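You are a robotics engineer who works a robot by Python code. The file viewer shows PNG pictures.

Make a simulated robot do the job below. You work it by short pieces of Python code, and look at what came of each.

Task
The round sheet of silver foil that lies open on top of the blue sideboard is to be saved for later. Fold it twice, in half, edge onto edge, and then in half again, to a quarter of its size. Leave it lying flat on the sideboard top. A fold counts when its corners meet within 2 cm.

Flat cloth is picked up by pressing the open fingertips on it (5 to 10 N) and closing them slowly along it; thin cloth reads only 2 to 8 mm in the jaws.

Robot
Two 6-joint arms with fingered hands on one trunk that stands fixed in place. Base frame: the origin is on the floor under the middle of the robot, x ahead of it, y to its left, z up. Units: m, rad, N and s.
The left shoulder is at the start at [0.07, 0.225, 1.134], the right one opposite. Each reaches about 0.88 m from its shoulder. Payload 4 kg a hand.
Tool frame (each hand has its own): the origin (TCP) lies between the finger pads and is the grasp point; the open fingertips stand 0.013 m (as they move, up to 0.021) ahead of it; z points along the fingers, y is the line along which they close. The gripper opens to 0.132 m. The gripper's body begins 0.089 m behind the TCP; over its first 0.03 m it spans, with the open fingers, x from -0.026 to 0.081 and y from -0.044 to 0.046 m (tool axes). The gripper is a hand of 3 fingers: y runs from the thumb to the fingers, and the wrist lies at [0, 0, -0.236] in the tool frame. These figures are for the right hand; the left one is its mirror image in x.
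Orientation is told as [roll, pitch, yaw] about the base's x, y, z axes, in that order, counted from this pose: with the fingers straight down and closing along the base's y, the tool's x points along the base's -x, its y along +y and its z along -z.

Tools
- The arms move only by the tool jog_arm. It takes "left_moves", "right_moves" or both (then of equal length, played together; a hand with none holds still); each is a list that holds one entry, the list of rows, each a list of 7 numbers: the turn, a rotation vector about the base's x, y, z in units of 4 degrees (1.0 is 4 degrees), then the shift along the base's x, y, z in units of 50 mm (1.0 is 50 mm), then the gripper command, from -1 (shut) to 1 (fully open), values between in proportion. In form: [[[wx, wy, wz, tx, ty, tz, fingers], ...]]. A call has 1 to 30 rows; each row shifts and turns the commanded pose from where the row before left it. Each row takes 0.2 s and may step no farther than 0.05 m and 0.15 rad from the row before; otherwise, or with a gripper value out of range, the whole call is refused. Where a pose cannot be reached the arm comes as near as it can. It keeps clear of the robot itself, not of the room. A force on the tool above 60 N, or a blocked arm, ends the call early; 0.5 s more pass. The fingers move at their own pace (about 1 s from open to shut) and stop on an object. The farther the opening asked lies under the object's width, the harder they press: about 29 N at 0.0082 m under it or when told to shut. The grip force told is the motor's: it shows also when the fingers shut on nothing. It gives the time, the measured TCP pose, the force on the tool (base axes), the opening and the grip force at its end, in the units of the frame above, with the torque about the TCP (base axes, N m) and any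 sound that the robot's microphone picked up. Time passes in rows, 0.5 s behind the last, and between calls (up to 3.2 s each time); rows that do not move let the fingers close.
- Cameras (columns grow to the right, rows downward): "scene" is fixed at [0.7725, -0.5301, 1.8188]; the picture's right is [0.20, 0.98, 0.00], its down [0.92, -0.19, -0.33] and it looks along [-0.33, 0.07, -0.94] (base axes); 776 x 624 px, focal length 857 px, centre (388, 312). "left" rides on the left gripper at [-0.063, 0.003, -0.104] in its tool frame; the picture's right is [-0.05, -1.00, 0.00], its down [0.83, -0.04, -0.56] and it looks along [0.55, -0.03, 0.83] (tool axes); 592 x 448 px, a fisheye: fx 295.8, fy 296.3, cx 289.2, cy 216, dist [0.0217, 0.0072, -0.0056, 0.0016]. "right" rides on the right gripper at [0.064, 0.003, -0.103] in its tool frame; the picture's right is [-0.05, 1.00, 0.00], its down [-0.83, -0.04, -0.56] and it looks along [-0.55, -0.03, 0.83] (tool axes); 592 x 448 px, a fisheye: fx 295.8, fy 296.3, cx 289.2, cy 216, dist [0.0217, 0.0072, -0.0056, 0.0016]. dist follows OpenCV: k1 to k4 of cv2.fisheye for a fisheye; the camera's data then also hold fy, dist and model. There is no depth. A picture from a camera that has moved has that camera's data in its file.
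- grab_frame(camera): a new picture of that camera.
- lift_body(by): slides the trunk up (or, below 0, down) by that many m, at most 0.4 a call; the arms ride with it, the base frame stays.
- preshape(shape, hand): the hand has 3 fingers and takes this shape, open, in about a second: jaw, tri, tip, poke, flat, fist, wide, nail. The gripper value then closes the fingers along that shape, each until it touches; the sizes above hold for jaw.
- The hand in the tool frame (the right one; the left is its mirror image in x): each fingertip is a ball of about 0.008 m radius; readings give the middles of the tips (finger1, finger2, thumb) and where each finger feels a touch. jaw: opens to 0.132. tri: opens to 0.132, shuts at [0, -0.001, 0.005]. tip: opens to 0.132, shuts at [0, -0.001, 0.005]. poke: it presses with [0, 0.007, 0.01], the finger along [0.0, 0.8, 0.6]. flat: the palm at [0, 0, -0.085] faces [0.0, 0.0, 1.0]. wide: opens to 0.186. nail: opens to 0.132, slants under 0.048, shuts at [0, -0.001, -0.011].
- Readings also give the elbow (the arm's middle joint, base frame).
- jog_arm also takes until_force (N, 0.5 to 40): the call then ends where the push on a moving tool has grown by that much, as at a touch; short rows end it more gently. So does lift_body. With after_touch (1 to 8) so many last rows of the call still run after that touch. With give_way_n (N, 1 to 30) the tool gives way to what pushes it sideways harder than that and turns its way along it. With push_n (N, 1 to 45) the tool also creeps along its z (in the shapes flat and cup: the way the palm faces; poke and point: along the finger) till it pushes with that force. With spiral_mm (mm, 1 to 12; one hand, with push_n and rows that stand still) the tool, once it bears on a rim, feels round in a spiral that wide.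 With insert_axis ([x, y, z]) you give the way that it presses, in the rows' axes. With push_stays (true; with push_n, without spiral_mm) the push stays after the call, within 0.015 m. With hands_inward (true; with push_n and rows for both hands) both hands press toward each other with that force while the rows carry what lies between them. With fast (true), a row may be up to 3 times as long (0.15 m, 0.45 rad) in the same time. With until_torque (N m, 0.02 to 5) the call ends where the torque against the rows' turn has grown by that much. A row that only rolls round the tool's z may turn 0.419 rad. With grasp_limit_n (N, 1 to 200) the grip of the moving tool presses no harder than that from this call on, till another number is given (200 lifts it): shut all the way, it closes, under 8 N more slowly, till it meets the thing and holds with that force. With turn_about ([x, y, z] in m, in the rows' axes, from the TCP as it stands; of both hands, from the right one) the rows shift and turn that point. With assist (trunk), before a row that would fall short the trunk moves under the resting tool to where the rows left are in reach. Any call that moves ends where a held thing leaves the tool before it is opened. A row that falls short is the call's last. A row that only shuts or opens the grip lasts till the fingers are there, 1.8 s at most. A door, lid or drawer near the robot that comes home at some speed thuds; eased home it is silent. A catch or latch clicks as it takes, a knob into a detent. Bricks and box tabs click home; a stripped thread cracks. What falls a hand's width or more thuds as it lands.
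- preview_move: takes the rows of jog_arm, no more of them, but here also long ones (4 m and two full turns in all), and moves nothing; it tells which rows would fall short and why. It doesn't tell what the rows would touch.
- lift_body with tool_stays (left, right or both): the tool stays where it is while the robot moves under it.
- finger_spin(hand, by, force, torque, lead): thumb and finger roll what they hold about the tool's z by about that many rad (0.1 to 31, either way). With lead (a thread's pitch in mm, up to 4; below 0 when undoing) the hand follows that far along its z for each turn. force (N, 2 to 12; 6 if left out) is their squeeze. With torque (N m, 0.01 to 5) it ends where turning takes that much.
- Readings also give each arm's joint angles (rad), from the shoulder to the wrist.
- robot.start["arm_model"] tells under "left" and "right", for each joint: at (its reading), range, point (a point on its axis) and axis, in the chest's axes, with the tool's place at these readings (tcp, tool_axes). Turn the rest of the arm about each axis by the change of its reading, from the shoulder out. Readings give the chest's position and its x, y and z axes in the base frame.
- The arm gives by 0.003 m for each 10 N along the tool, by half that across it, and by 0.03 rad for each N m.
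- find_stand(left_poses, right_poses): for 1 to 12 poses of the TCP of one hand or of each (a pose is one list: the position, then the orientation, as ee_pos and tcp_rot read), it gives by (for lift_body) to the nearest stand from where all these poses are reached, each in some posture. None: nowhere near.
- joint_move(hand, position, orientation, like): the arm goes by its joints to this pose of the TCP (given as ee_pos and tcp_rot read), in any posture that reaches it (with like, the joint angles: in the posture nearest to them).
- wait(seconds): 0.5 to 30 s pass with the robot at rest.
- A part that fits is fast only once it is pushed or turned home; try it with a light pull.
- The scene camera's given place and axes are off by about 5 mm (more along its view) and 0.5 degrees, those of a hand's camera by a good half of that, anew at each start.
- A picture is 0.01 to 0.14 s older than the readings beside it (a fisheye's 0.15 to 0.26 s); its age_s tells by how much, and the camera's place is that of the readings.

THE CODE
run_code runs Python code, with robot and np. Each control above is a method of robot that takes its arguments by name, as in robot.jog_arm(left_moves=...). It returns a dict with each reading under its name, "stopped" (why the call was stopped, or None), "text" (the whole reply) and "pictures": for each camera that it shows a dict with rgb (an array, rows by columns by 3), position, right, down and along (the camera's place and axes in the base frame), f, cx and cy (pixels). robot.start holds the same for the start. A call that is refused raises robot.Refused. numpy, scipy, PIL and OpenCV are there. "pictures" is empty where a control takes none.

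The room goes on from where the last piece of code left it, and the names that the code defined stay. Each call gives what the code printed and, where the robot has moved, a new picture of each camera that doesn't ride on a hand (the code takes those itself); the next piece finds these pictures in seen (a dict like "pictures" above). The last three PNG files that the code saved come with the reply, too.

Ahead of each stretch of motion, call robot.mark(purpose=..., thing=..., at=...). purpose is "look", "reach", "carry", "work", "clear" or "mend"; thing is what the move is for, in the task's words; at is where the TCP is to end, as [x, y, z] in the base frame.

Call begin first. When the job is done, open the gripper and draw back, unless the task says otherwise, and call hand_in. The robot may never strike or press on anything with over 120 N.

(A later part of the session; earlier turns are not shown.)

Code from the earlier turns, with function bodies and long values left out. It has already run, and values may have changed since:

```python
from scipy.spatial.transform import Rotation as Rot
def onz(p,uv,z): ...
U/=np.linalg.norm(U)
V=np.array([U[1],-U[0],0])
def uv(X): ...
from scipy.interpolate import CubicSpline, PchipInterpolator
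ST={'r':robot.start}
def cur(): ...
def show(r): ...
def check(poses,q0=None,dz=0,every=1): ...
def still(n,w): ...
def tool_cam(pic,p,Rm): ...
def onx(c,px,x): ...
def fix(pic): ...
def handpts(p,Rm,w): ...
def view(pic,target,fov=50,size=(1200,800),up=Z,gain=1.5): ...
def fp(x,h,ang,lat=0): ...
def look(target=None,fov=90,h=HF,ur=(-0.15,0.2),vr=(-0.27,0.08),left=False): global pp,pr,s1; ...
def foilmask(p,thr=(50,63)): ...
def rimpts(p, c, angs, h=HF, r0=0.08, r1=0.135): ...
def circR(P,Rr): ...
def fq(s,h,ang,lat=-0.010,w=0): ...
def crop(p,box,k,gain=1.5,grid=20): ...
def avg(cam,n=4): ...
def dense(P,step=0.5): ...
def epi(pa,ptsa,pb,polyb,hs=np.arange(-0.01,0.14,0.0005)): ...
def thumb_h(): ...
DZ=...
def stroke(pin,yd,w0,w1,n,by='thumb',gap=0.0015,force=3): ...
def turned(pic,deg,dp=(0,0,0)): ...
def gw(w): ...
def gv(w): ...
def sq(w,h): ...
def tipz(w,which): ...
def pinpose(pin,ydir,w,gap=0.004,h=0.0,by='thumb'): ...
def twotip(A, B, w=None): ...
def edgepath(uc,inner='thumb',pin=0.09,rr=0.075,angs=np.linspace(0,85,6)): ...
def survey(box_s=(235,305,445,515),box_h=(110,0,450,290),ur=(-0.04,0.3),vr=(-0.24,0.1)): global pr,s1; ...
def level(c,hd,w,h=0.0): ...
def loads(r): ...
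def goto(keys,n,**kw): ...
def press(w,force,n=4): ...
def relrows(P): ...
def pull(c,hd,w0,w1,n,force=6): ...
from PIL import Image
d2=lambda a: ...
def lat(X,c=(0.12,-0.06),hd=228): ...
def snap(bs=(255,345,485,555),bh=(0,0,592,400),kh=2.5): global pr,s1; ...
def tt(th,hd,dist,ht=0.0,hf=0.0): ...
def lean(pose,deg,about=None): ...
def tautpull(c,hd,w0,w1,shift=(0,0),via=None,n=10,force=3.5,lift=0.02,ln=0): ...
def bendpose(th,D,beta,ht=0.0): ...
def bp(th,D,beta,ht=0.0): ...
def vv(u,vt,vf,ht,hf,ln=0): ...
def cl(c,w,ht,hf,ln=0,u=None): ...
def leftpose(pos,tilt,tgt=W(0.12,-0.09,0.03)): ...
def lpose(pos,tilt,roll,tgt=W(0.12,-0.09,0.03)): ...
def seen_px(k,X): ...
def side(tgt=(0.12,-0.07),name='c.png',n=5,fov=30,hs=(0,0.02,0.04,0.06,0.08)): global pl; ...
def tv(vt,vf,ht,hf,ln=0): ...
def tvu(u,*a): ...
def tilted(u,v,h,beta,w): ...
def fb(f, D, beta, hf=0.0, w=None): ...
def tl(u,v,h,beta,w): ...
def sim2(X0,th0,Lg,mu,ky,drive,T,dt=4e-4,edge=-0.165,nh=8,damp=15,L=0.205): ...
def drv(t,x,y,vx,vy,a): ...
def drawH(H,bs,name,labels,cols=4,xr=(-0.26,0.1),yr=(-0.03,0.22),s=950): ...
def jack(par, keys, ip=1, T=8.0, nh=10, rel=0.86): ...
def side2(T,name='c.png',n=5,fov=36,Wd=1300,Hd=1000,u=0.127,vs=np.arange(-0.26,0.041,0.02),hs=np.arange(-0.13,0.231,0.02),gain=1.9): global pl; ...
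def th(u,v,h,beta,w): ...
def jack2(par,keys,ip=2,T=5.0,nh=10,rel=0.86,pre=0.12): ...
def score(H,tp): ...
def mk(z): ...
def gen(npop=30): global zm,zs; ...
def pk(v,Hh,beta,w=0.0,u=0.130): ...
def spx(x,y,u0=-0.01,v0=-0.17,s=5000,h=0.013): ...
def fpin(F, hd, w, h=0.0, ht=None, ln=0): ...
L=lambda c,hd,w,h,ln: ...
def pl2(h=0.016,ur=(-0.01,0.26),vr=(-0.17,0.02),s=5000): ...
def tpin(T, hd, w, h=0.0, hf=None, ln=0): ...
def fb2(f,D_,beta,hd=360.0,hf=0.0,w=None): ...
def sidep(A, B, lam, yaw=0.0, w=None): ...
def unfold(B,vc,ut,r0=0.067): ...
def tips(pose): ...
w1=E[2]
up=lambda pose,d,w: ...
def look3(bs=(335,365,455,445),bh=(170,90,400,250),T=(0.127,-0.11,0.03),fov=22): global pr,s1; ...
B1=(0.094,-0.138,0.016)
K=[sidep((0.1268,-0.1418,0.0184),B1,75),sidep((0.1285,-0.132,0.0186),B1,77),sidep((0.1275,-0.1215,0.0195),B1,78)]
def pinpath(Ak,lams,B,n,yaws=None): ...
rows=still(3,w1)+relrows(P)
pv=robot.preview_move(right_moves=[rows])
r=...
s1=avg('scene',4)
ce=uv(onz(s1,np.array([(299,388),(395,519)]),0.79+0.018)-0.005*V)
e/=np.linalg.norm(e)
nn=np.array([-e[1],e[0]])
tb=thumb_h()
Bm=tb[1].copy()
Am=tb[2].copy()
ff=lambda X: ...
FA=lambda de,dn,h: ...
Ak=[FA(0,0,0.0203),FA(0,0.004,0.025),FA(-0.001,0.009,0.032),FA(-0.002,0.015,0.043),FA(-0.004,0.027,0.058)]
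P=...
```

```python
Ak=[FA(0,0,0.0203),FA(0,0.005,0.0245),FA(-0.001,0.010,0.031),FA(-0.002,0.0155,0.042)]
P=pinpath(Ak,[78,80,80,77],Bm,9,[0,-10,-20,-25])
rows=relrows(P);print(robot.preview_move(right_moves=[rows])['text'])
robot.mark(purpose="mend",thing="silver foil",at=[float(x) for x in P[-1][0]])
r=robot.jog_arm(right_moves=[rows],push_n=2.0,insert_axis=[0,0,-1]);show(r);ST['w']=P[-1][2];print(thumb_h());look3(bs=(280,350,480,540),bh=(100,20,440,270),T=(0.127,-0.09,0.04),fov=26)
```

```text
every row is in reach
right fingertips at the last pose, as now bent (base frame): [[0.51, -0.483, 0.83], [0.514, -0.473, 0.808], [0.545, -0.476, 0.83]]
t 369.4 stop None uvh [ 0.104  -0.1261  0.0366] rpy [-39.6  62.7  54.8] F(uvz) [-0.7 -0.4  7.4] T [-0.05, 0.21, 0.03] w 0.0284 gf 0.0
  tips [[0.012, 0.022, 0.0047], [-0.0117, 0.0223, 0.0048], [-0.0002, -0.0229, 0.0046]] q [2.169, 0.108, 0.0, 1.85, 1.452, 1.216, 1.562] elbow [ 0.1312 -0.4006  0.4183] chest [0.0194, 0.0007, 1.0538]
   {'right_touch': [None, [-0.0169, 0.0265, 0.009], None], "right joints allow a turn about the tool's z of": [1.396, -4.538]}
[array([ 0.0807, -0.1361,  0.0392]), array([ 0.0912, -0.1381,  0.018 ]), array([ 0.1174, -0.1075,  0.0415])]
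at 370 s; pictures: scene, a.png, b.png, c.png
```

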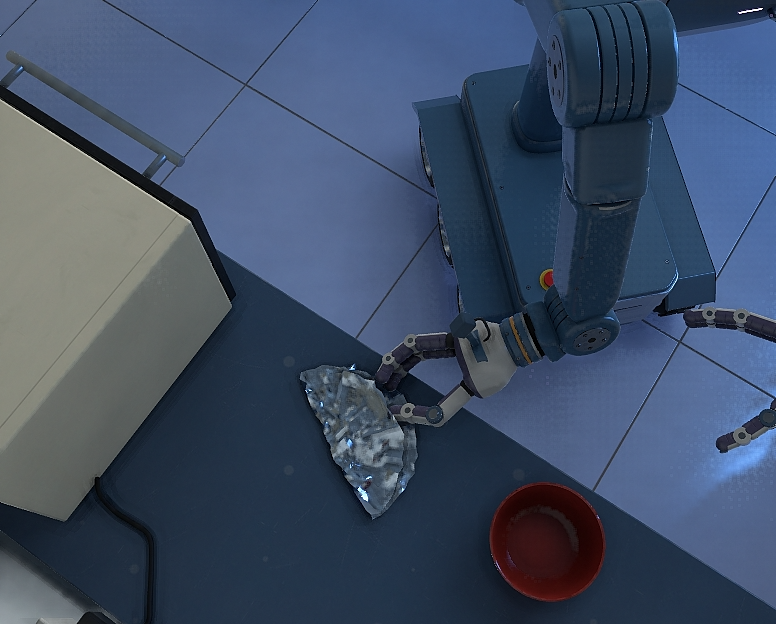

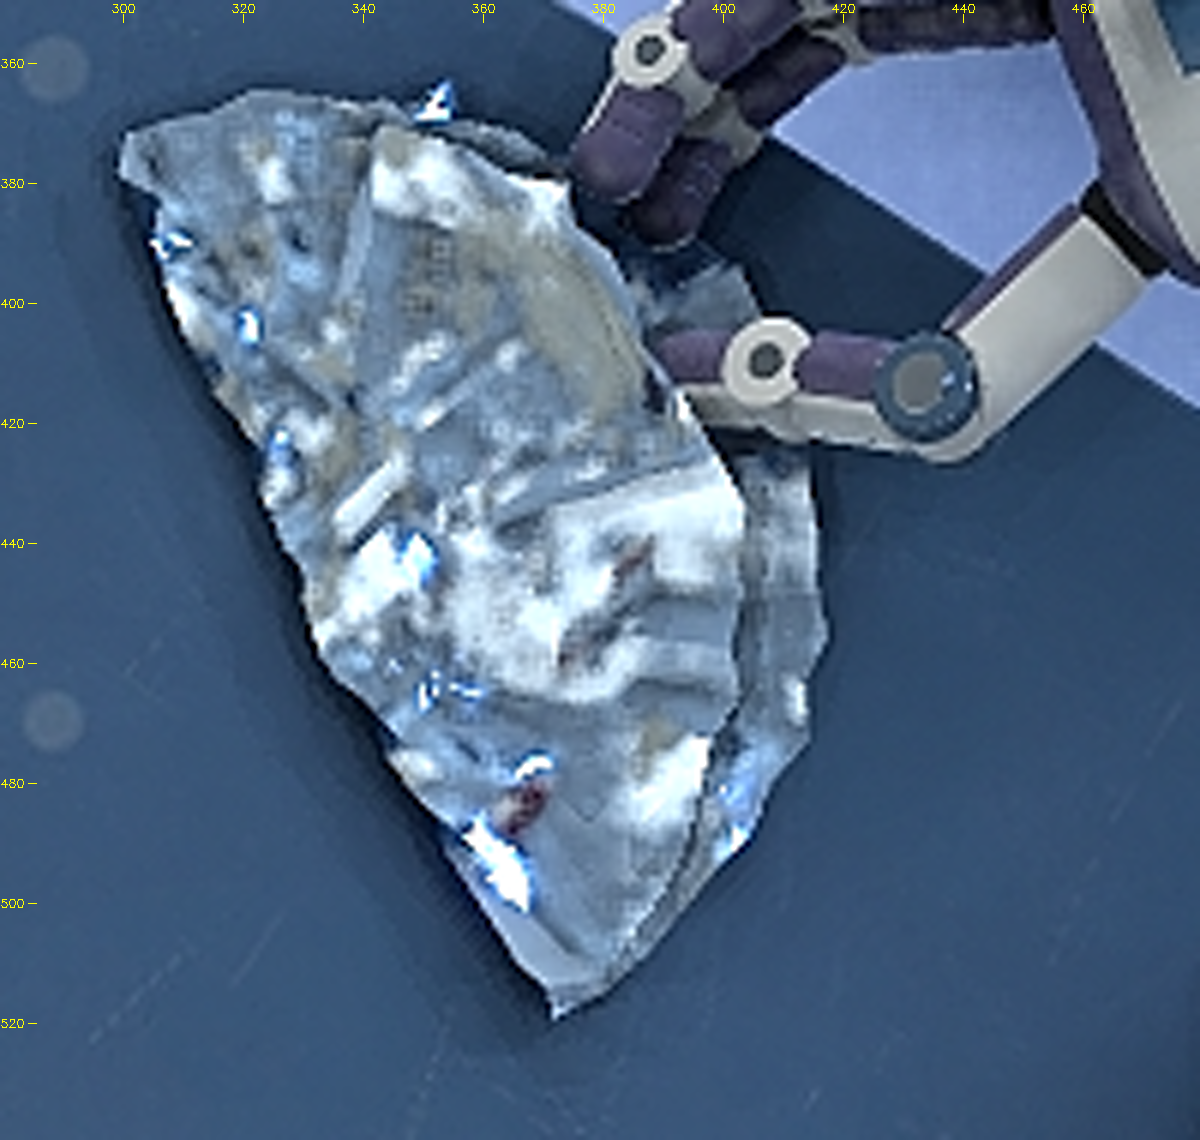

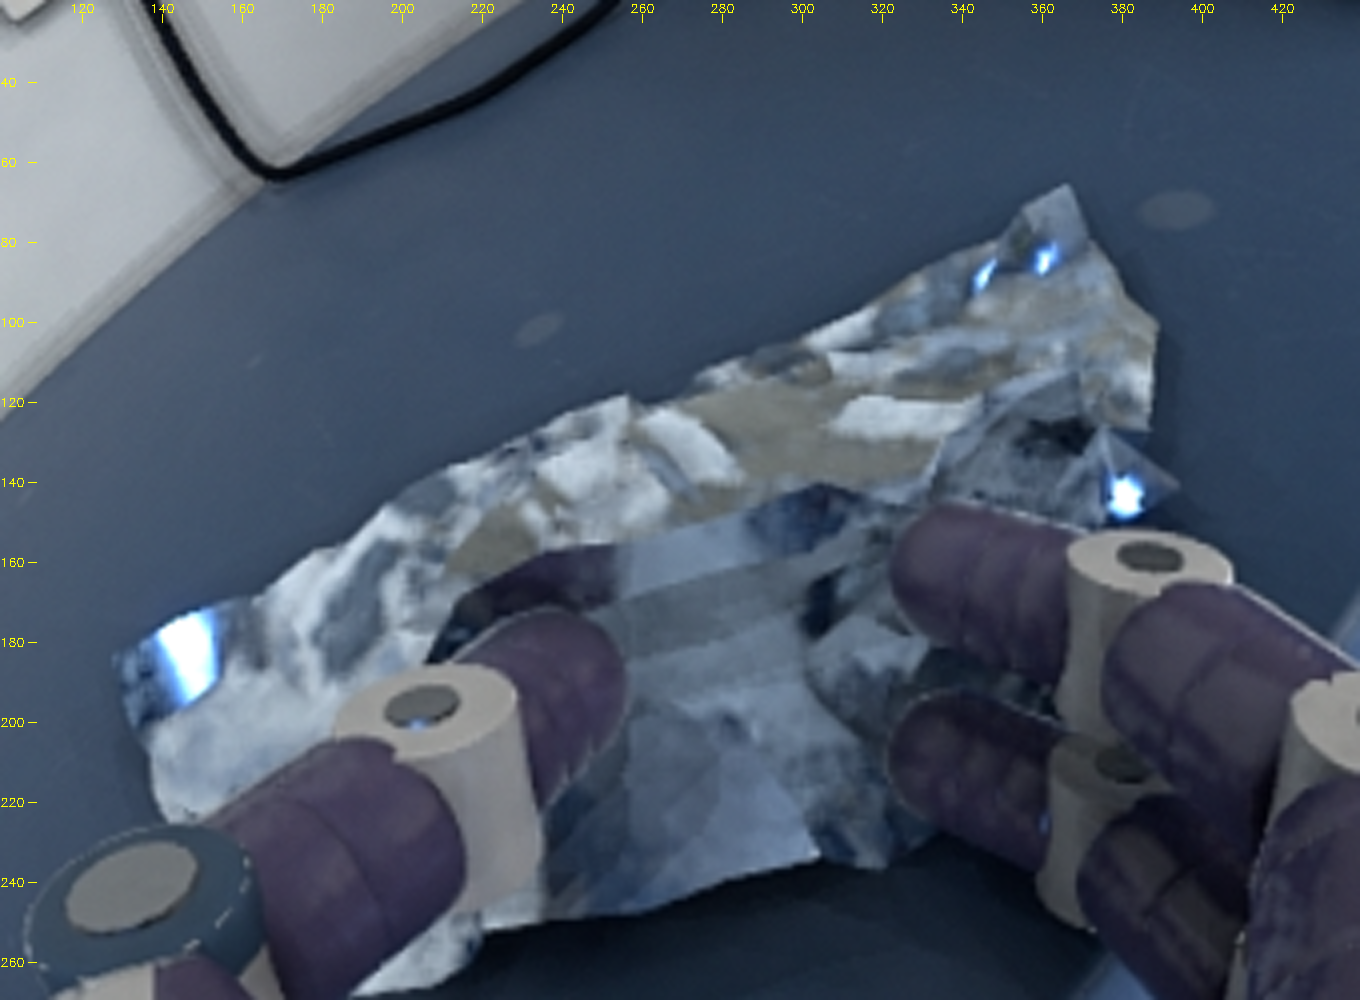

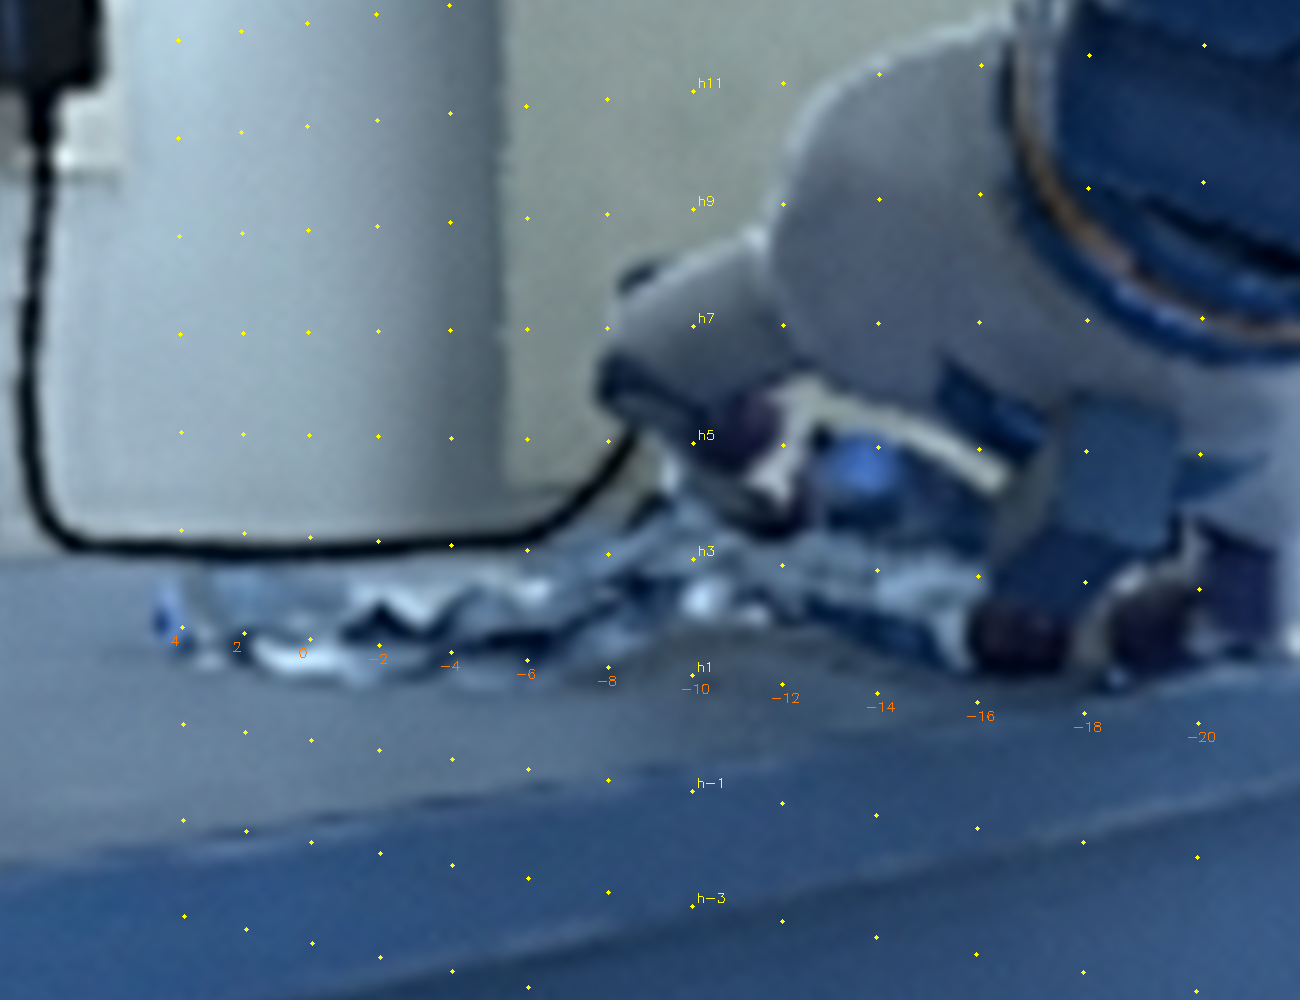

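```python
ce=uv(onz(s1,np.array([(300,375),(372,518)]),0.79+0.018)-0.005*V)
e=(ce[1]-ce[0])[:2];e/=np.linalg.norm(e);nn=np.array([-e[1],e[0]]);print(ce,np.degrees(np.arctan2(nn[0],nn[1])))
tb=thumb_h();Bm=tb[1].copy();Am=tb[2].copy()
print('f1',ff(tb[0]),'f2',ff(tb[1]),'thumb',ff(tb[2]))
Ak=[FA(0,0,Am[2]),FA(0,0.0075,Am[2]+0.0145),FA(0,0.0175,Am[2]+0.0285),FA(0,0.030,Am[2]+0.040)]
p0,Ra=cur();print('z now',np.round([Ra[:,2]@U,Ra[:,2]@V,Ra[2,2]],2))
P=pinpath(Ak,[77,68,60,53],Bm,12,[-25,-27,-27,-27]);print(np.round(Rot.from_matrix(P[0][1]@Ra.T).as_rotvec(),3))
def distal(k,s=None):
    s=np.radians(33-0.17*k[2]*1000) if s is None else s
    d=k[1][:,2]*np.cos(s)-k[1][:,1]*np.sin(s);return np.round([d@U,d@V,d[2]],2)
check(P,dz=DZ,every=4)
for k in P[::2]: print('   f1',ff(tips(k)[0]),'th',ff(tips(k)[2]),'z',np.round([k[1][:,2]@U,k[1][:,2]@V,k[1][2,2]],2),round(k[2],4),distal(k))
print(robot.preview_move(right_moves=[relrows(P)])['text'])
```

```text
[[-0.0042 -0.0879  0.018 ]
 [ 0.1645  0.0044  0.018 ]] -28.684174884263278
f1 [-0.0083 -0.083   0.0392] f2 [ 0.     -0.0898  0.018 ] thumb [ 0.0377 -0.0756  0.0415]
z now [-0.56  0.75 -0.35]
[ 0.013  0.02  -0.017]
0 [ 0.1041 -0.1254  0.0367] [2.18 0.11 1.84 1.49 1.21 1.52] err 0.0 0.0 elb [ 0.14 -0.38  0.42] wr [ 0.24 -0.3   0.12] oven 0.293
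4 [ 0.1003 -0.1225  0.0436] [2.3  0.21 1.94 1.37 1.11 1.8 ] err 0.0 0.0 elb [ 0.11 -0.38  0.44] wr [ 0.21 -0.3   0.16] oven 0.28
8 [ 0.0968 -0.1185  0.0497] [2.38 0.31 2.   1.28 1.07 1.96] err 0.0 0.0 elb [ 0.07 -0.37  0.46] wr [ 0.19 -0.29  0.18] oven 0.269
12 [ 0.0933 -0.1133  0.0549] [2.45 0.4  2.01 1.25 1.04 2.01] err 0.0 0.0 elb [ 0.03 -0.37  0.47] wr [ 0.18 -0.28  0.2 ] oven 0.26
   f1 [-0.0084 -0.0826  0.0393] th [ 0.0377 -0.0756  0.0415] z [-0.58  0.73 -0.37] 0.0271 [-0.18  0.96 -0.19]
   f1 [-0.012  -0.082   0.0372] th [ 0.0377 -0.0719  0.0491] z [-0.52  0.73 -0.43] 0.0326 [-0.18  0.96 -0.19]
   f1 [-0.0146 -0.0816  0.0351] th [ 0.0377 -0.0678  0.0564] z [-0.48  0.74 -0.48] 0.0389 [-0.19  0.96 -0.2 ]
   f1 [-0.0166 -0.0814  0.0331] th [ 0.0377 -0.0632  0.0635] z [-0.44  0.74 -0.51] 0.0457 [-0.2   0.96 -0.21]
   f1 [-0.018  -0.0813  0.0314] th [ 0.0377 -0.058   0.0701] z [-0.41  0.74 -0.54] 0.0528 [-0.21  0.95 -0.24]
   f1 [-0.0191 -0.0813  0.0298] th [ 0.0376 -0.0521  0.0761] z [-0.38  0.73 -0.57] 0.0599 [-0.23  0.94 -0.27]
   f1 [-0.0199 -0.0814  0.0285] th [ 0.0377 -0.0456  0.0815] z [-0.36  0.72 -0.6 ] 0.0672 [-0.24  0.92 -0.31]
every row is in reach
right fingertips at the last pose, as now bent (base frame): [[0.507, -0.493, 0.829], [0.524, -0.479, 0.819], [0.544, -0.499, 0.856]]
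at 370 s; pictures: scene
```

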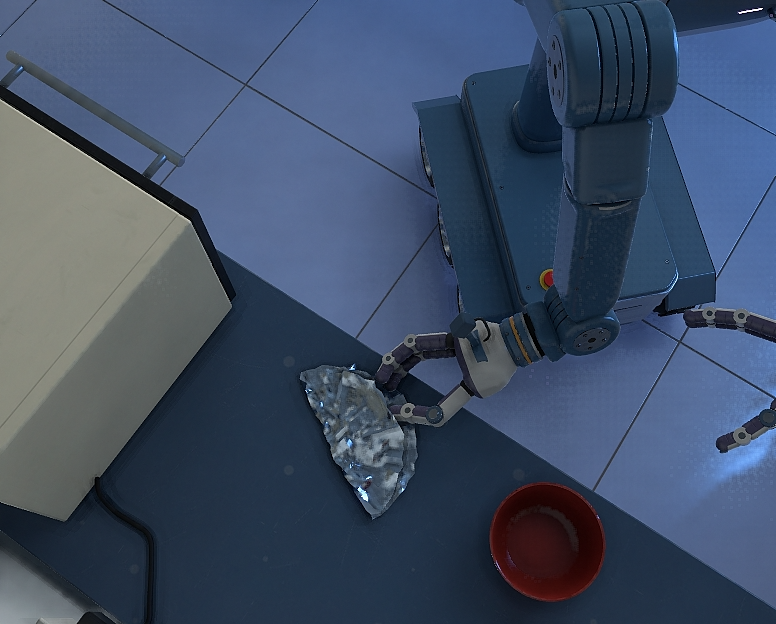

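```python
P=pinpath(Ak,[77,66,58,51],Bm,14,[-25,-27,-27,-27])
rows=relrows(P)
robot.mark(purpose="mend",thing="silver foil",at=[float(x) for x in P[-1][0]])
r=robot.jog_arm(right_moves=[rows],push_n=2.5,insert_axis=[0,0,-1]);show(r);ST['w']=P[-1][2];print(thumb_h());look3(bs=(270,340,470,540),bh=(60,0,480,330),T=(0.127,-0.07,0.05),fov=30)
```

```text
t 373.1 stop None uvh [ 0.0951 -0.1138  0.058 ] rpy [-50.1  24.6  38.7] F(uvz) [-0.8  0.7  7. ] T [0.04, 0.12, 0.07] w 0.0683 gf 0.0
  tips [[0.0119, 0.0405, 0.0048], [-0.0119, 0.0439, 0.006], [-0.0004, -0.0431, 0.0044]] q [2.45, 0.403, 0.0, 2.025, 1.208, 1.045, 2.054] elbow [ 0.0149 -0.3844  0.4754] chest [0.0198, 0.0003, 1.0538]
   {'right_touch': [None, [-0.0161, 0.0513, 0.0081], None], "right joints allow a turn about the tool's z of": [0.873, -4.887]}
[array([ 0.0725, -0.1386,  0.0319]), array([ 0.0927, -0.1378,  0.0189]), array([ 0.1047, -0.0816,  0.0853])]
at 373 s; pictures: scene, a.png, b.png, c.png
```

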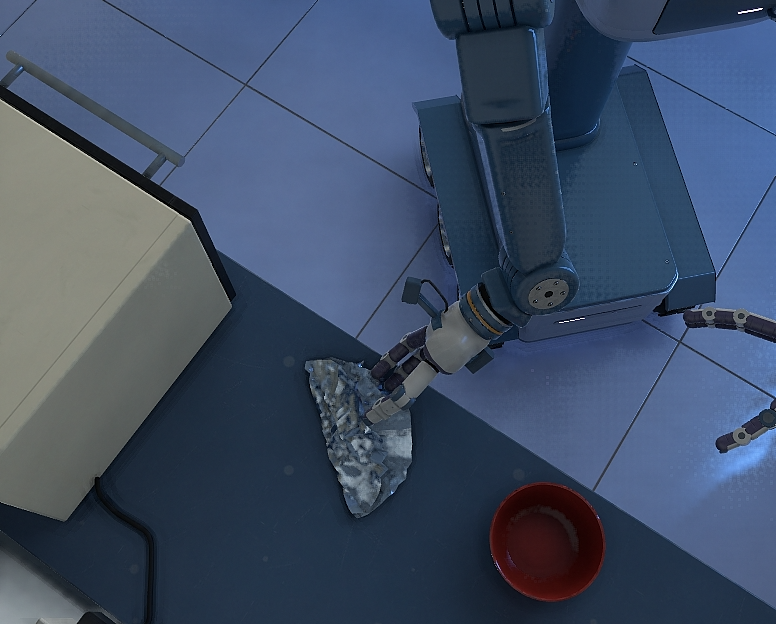

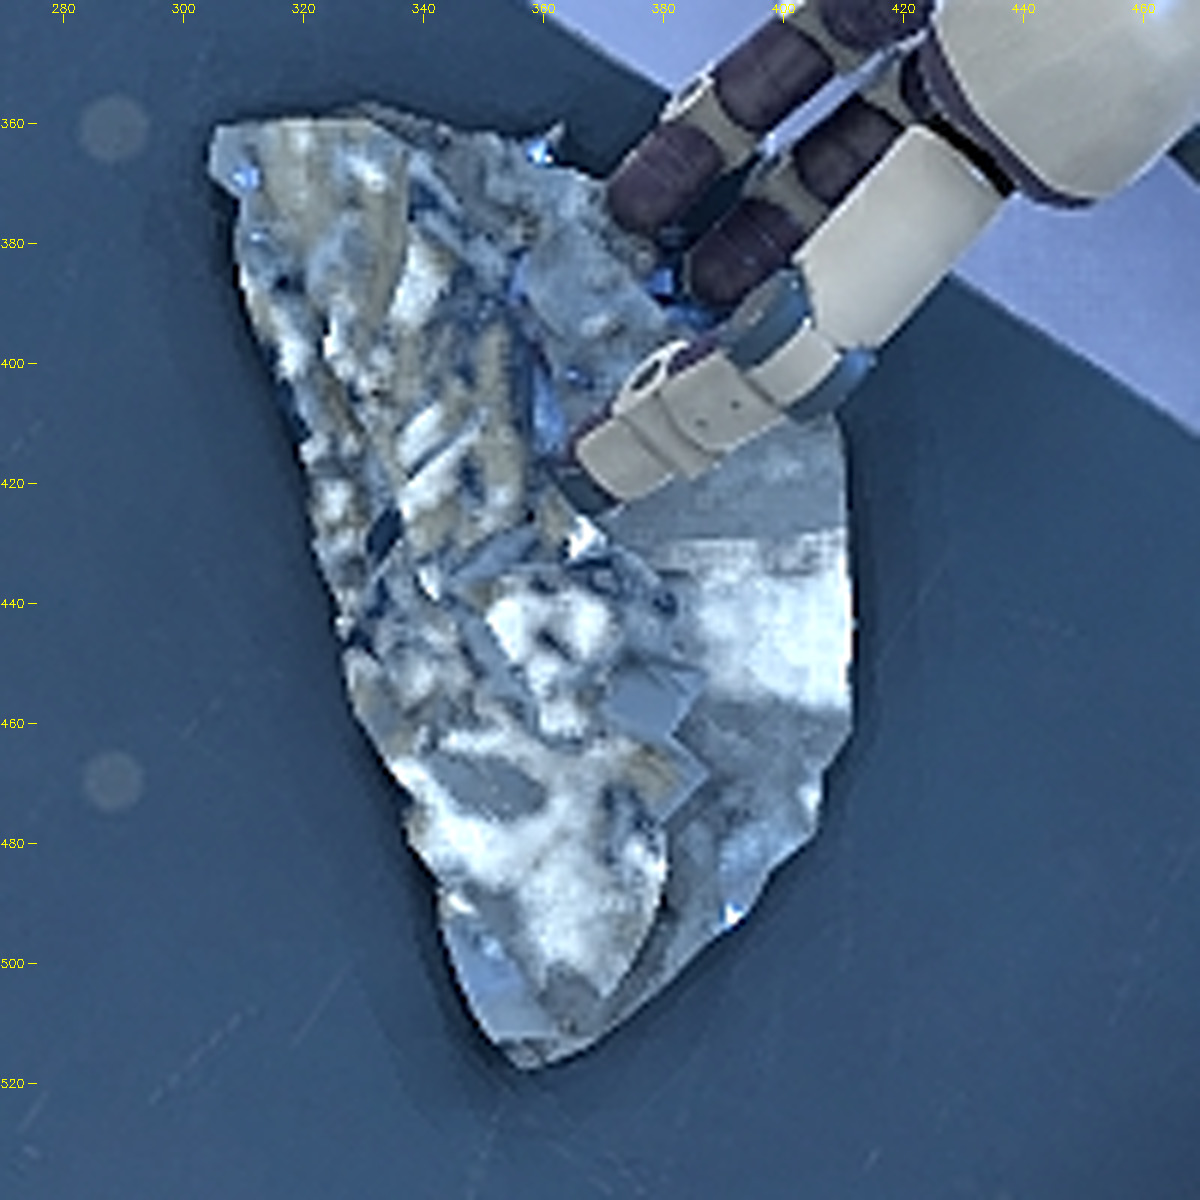

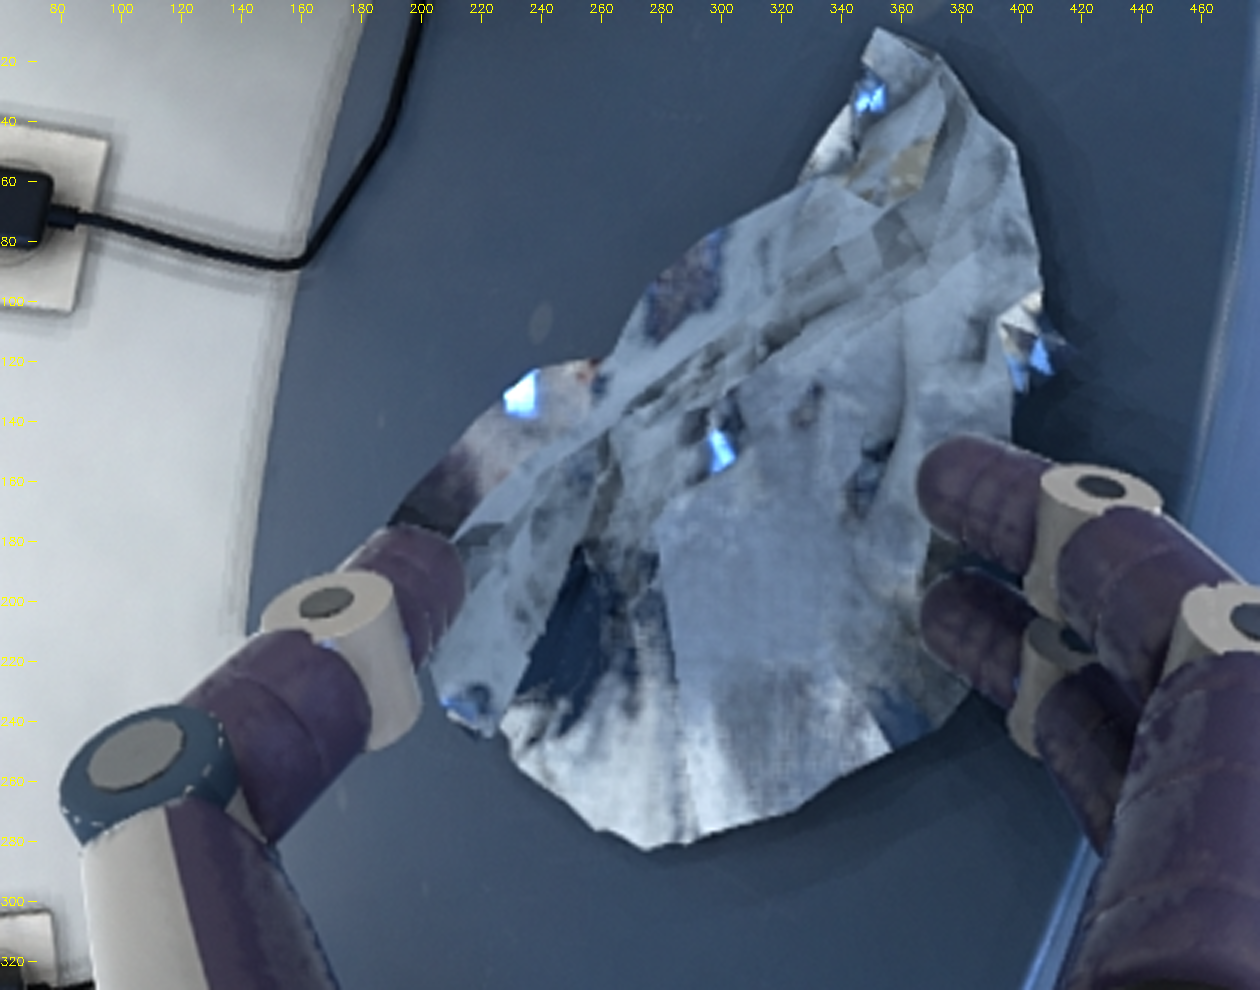

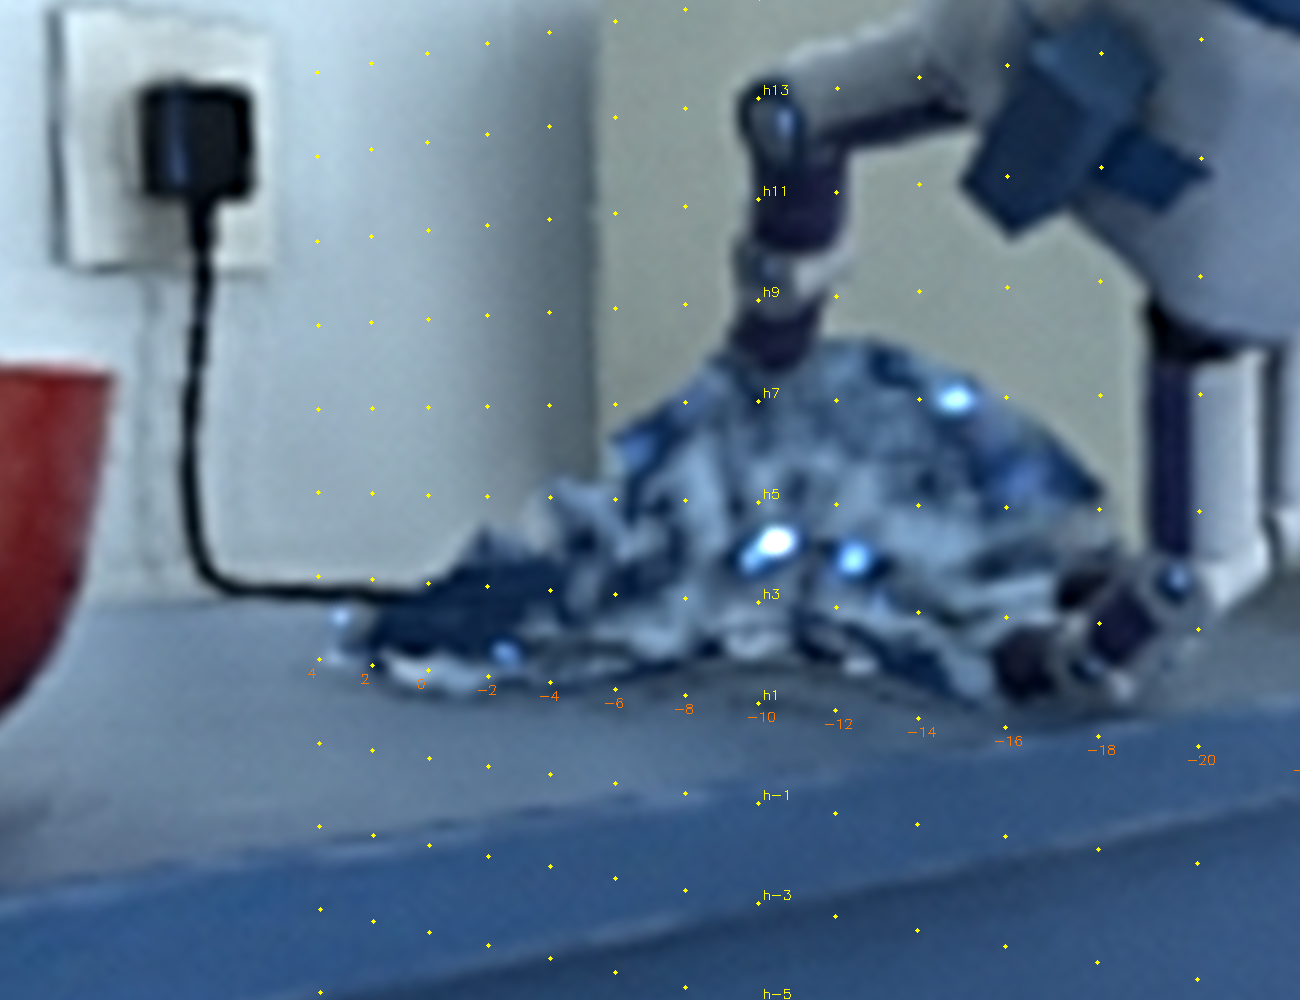

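```python
tb=thumb_h();Bm=tb[1].copy();Am=tb[2].copy()
def FP(hd,e_,n_,h):
    a=np.radians(hd);nv=np.array([np.sin(a),np.cos(a)]);ev=np.array([np.cos(a),-np.sin(a)]);return (*(Bm[:2]+e_*ev+n_*nv),h)
print(FP(-37.6,0.0438,0.0372,0.0853),Am)
Ak=[tuple(Am),FP(-36,0.0438,0.068,0.0945),FP(-33,0.0438,0.1025,0.0925)]
P=pinpath(Ak,[51,42,32],Bm,12,[-27,-24,-18]);p0,Ra=cur();print(np.round(Rot.from_matrix(P[0][1]@Ra.T).as_rotvec(),3))
check(P,dz=DZ,every=4)
for k in P[::3]: print('   f1',tips(k)[0],'th',tips(k)[2],'z',np.round([k[1][:,2]@U,k[1][:,2]@V,k[1][2,2]],2),round(k[2],4),distal(k))
rows=relrows(P);pv=robot.preview_move(right_moves=[rows])['text'];print(pv)
```

```text
(0.1047048862818302, -0.0816024670883114, 0.0853) [ 0.1047 -0.0816  0.0853]
[-0.003  0.004  0.004]
0 [ 0.0948 -0.1134  0.0571] [2.45 0.4  2.03 1.21 1.05 2.05] err 0.0 0.0 elb [ 0.03 -0.37  0.47] wr [ 0.18 -0.29  0.19] oven 0.26
4 [ 0.0885 -0.1051  0.0608] [2.53 0.53 2.   1.25 0.99 1.99] err 0.0 0.0 elb [-0.01 -0.36  0.47] wr [ 0.16 -0.26  0.22] oven 0.247
8 [ 0.0829 -0.0959  0.0611] [2.61 0.67 1.95 1.34 0.94 1.84] err 0.0 0.0 elb [-0.06 -0.36  0.46] wr [ 0.14 -0.24  0.24] oven 0.233
12 [ 0.078  -0.0859  0.06  ] [2.66 0.78 1.88 1.45 0.9  1.67] err 0.0 0.0 elb [-0.09 -0.35  0.45] wr [ 0.12 -0.21  0.26] oven 0.216
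   f1 [ 0.071 -0.14   0.029] th [ 0.1047 -0.0816  0.0853] z [-0.35  0.74 -0.58] 0.069 [-0.23  0.93 -0.29]
   f1 [ 0.0701 -0.1407  0.0266] th [ 0.0959 -0.0694  0.0919] z [-0.31  0.69 -0.65] 0.0813 [-0.25  0.89 -0.39]
   f1 [ 0.0696 -0.141   0.0247] th [ 0.0878 -0.0564  0.0945] z [-0.27  0.64 -0.72] 0.0926 [-0.24  0.83 -0.5 ]
   f1 [ 0.0693 -0.141   0.023 ] th [ 0.0804 -0.0426  0.0942] z [-0.22  0.58 -0.79] 0.1034 [-0.21  0.77 -0.6 ]
   f1 [ 0.0691 -0.1411  0.0216] th [ 0.0736 -0.028   0.0925] z [-0.17  0.52 -0.84] 0.115 [-0.18  0.7  -0.69]
every row is in reach
right fingertips at the last pose, as now bent (base frame): [[0.505, -0.503, 0.823], [0.522, -0.487, 0.818], [0.56, -0.549, 0.867]]
at 373 s; pictures: scene
```

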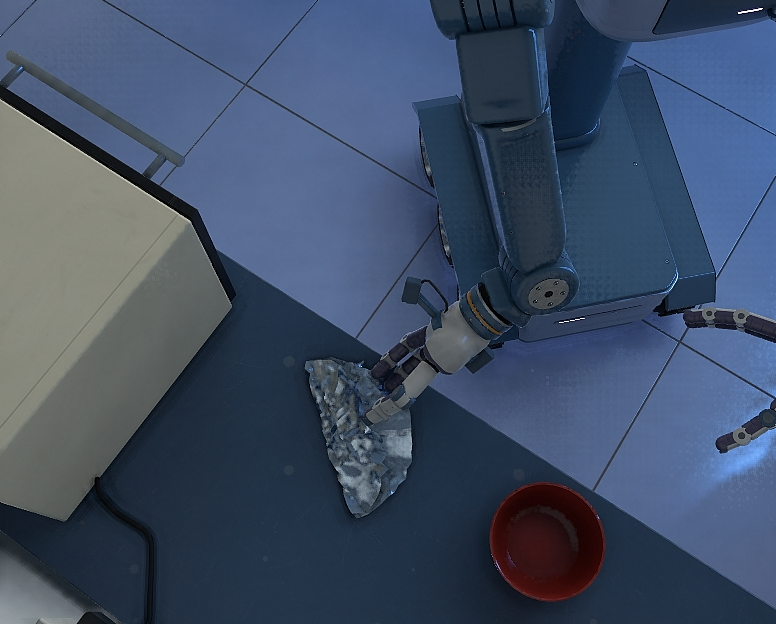

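```python
P=pinpath(Ak,[51,42,32],[Bm,Bm+[0,0.0005,0.0006],Bm+[0,0.001,0.001]],12,[-27,-24,-18])
robot.mark(purpose="mend",thing="silver foil",at=[float(x) for x in P[-1][0]])
r=robot.jog_arm(right_moves=[relrows(P)],push_n=2.5,insert_axis=[0,0,-1]);show(r);ST['w']=P[-1][2];print(thumb_h());look3(bs=(260,340,460,540),bh=(60,0,520,380),T=(0.127,-0.06,0.05),fov=30)
```

```text
t 376.0 stop None uvh [ 0.0774 -0.0859  0.0631] rpy [-32.2   6.4  36.3] F(uvz) [0.4 0.5 0.1] T [0.02, 0.0, -0.01] w 0.117 gf 5.9
  tips [[0.012, 0.0637, 0.005], [-0.0119, 0.0734, 0.0033], [-0.0005, -0.0662, 0.0047]] q [2.663, 0.773, 0.0, 1.868, 1.475, 0.908, 1.651] elbow [-0.1091 -0.3673  0.4575] chest [0.0199, 0.0001, 1.0545]
   {"right joints allow a turn about the tool's z of": [1.396, -4.538]}
[array([ 0.0688, -0.139 ,  0.0265]), array([ 0.0932, -0.1446,  0.0201]), array([ 0.0728, -0.0274,  0.0941])]
at 378 s; pictures: scene, a.png, b.png, c.png
```

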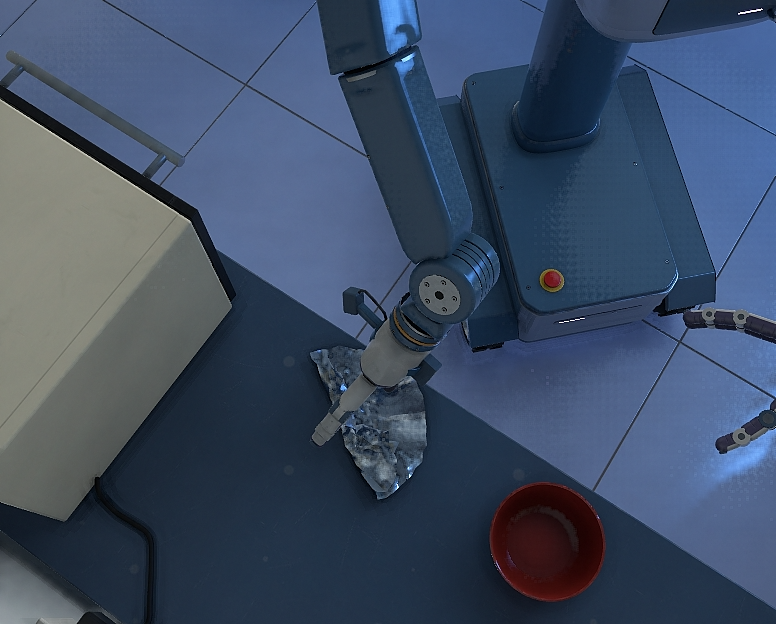

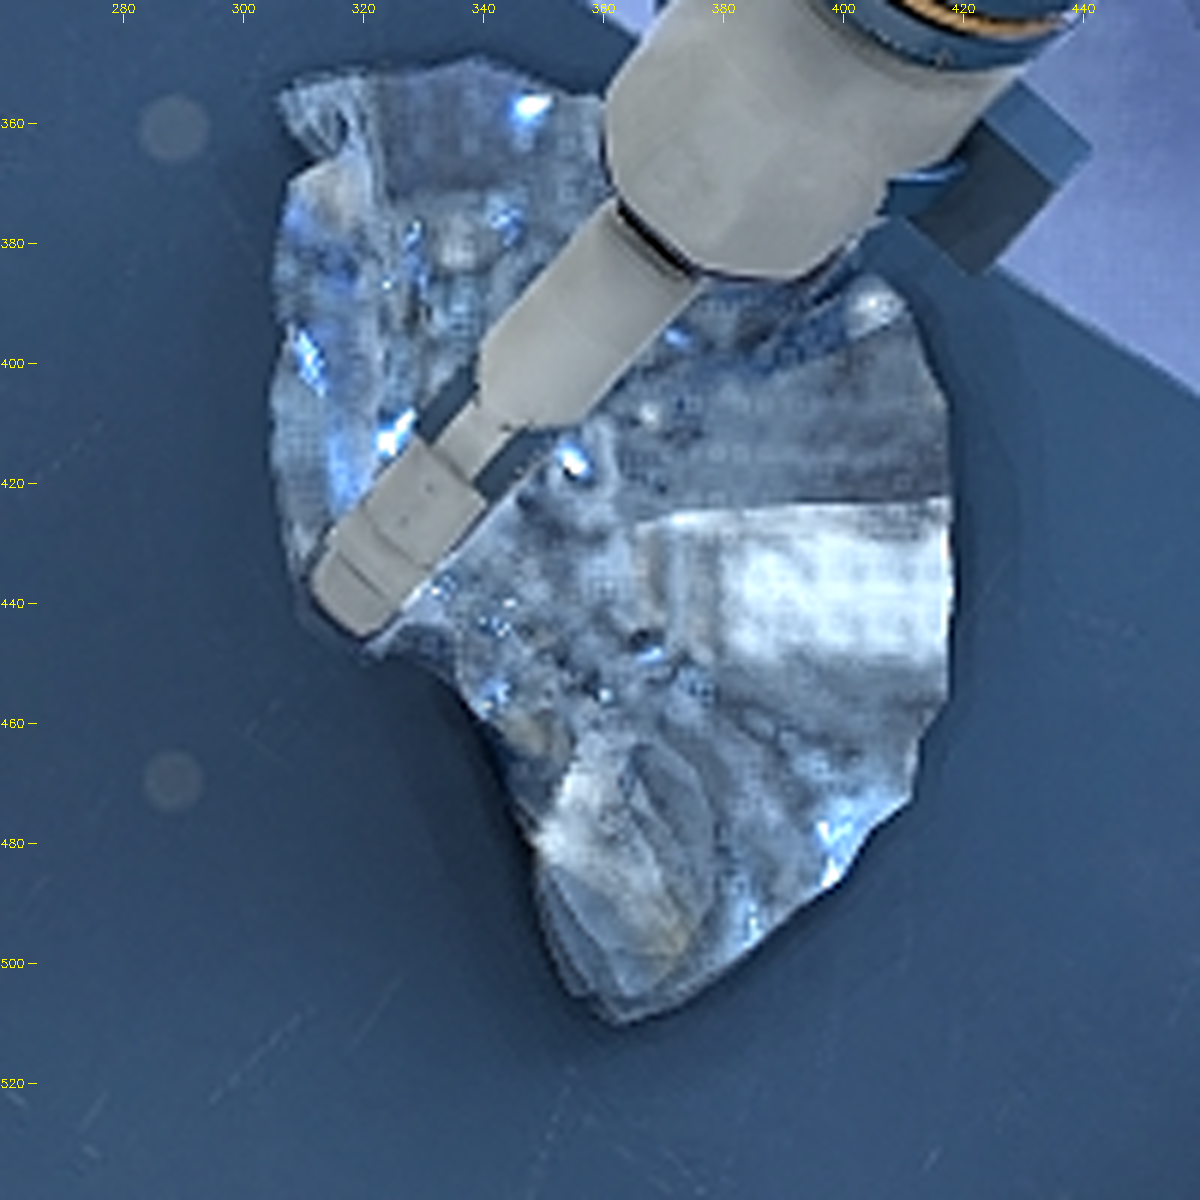

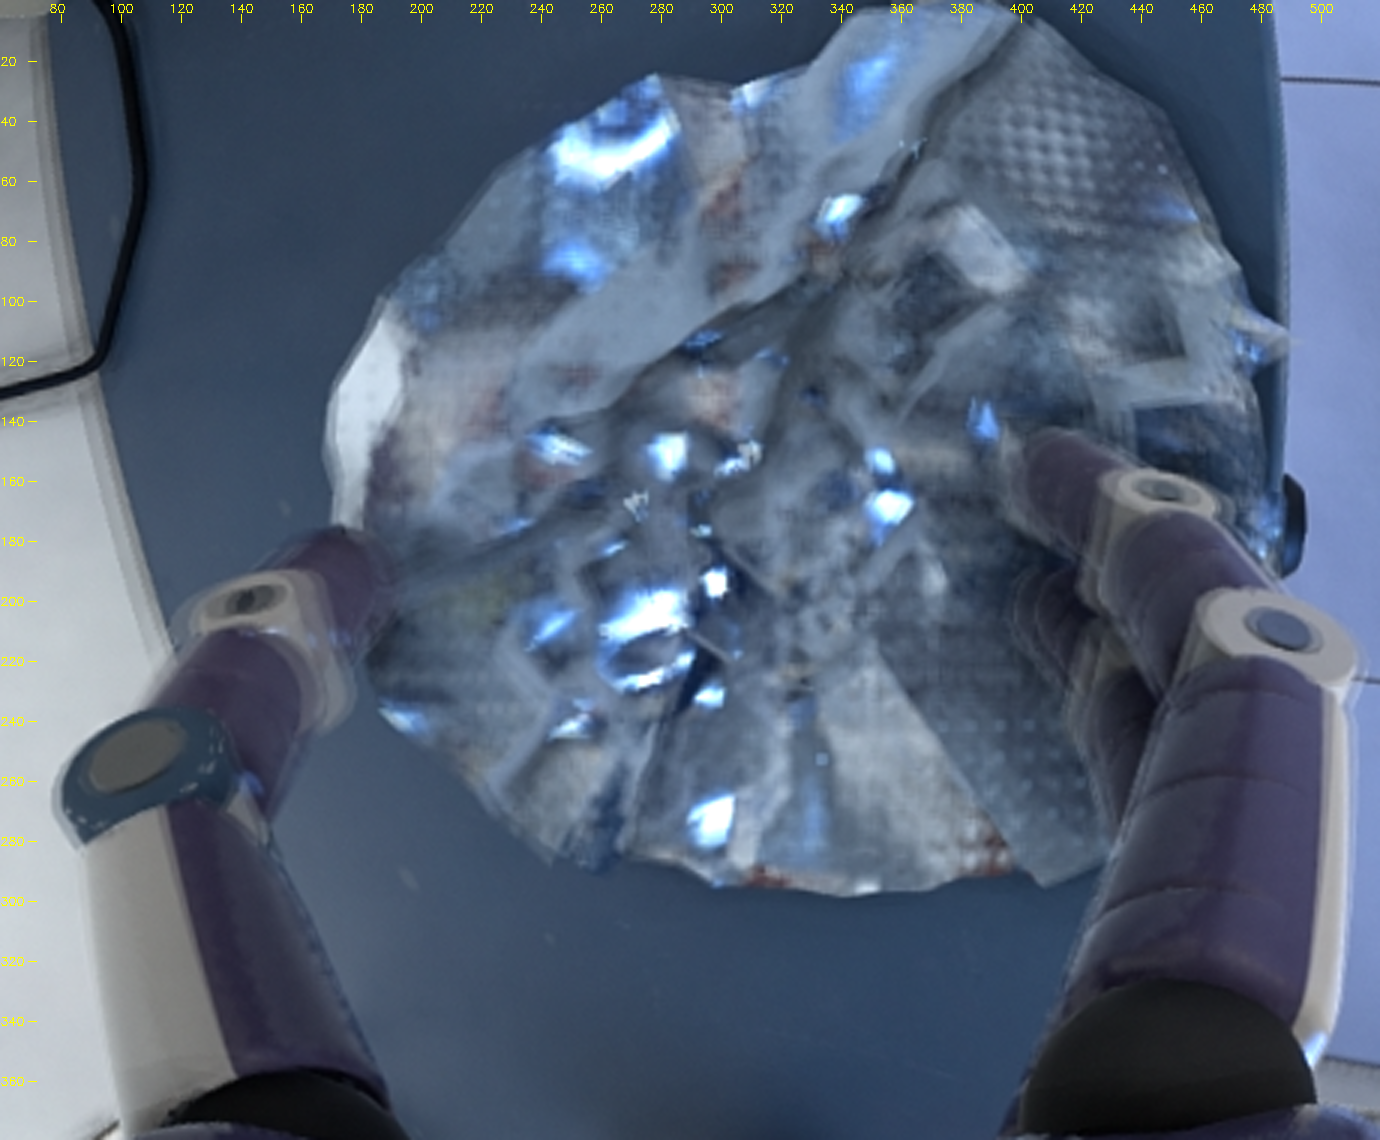

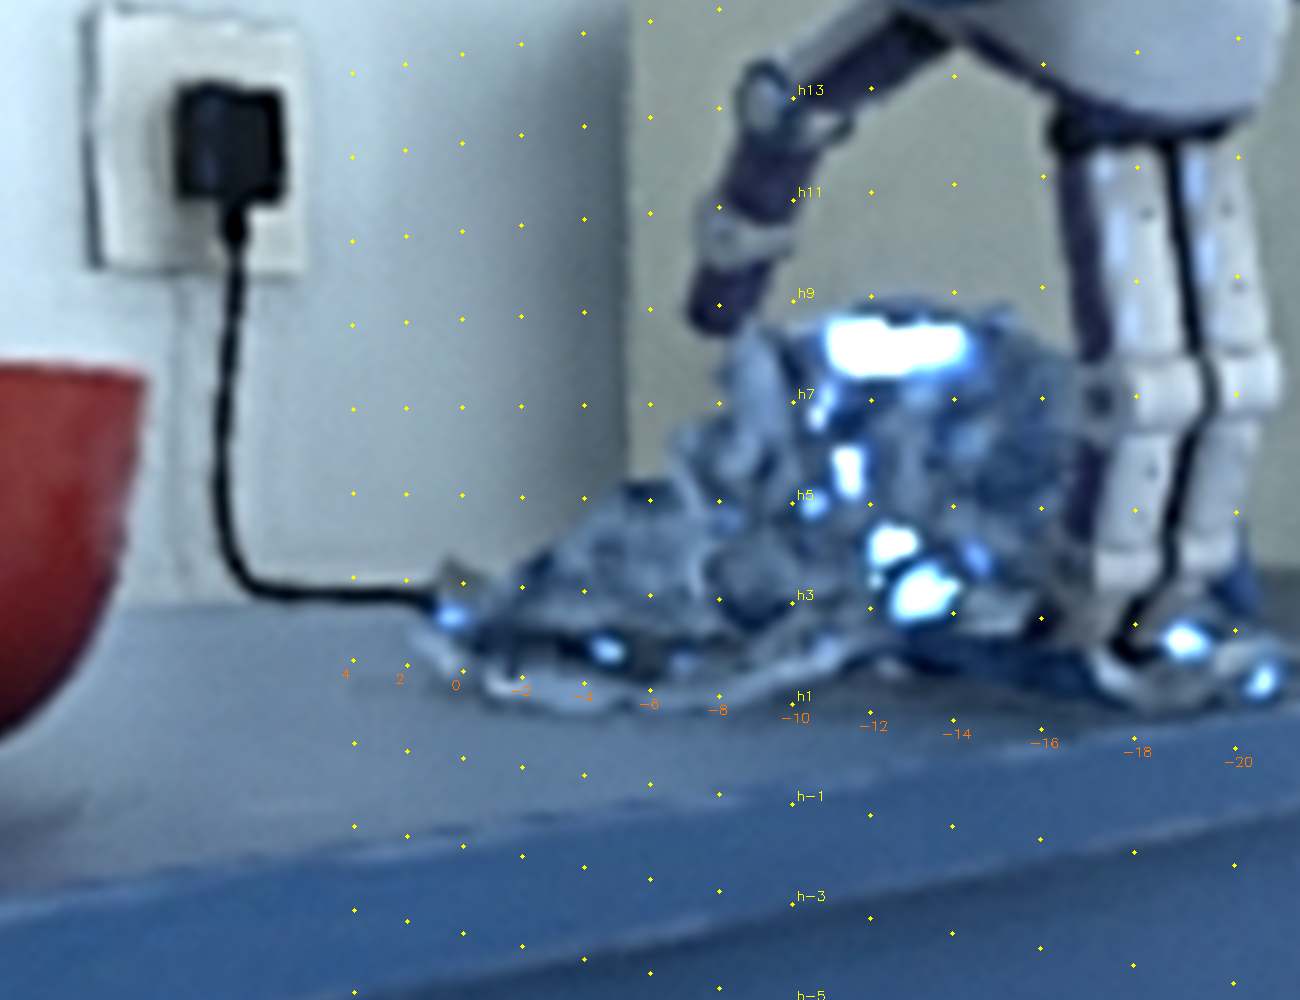

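```python
r=robot.wait(seconds=0.5);show(r);print(thumb_h())
s1=avg('scene',1);pr=fix(avg('right',1))
Image.fromarray(crop(s1,(260,320,470,530),6,1.7)).save('a.png');Image.fromarray(crop(pr,(60,0,540,400),3,1.5)).save('b.png');side2((0.127,-0.08,0.05),fov=32,n=2)
```

```text
t 378.1 stop None uvh [ 0.0776 -0.0857  0.0632] rpy [-32.3   6.5  36.2] F(uvz) [-0.8  0.2 -1.5] T [-0.01, -0.01, 0.01] w 0.1127 gf 0.0
  tips [[0.012, 0.0637, 0.005], [-0.0114, 0.0647, 0.0071], [-0.0005, -0.0662, 0.0047]] q [2.662, 0.771, 0.0, 1.868, 1.473, 0.908, 1.655] elbow [-0.1128 -0.3673  0.4542] chest [0.0201, 0.0002, 1.0546]
   {'left_mean force': [-0.04, 0.27, -0.24], 'right_mean force': [-0.11, -0.03, -0.54]}
[array([ 0.069 , -0.1387,  0.0265]), array([ 0.0917, -0.1351,  0.0216]), array([ 0.073 , -0.0273,  0.0944])]
at 378 s; pictures: scene, a.png, b.png, c.png
```

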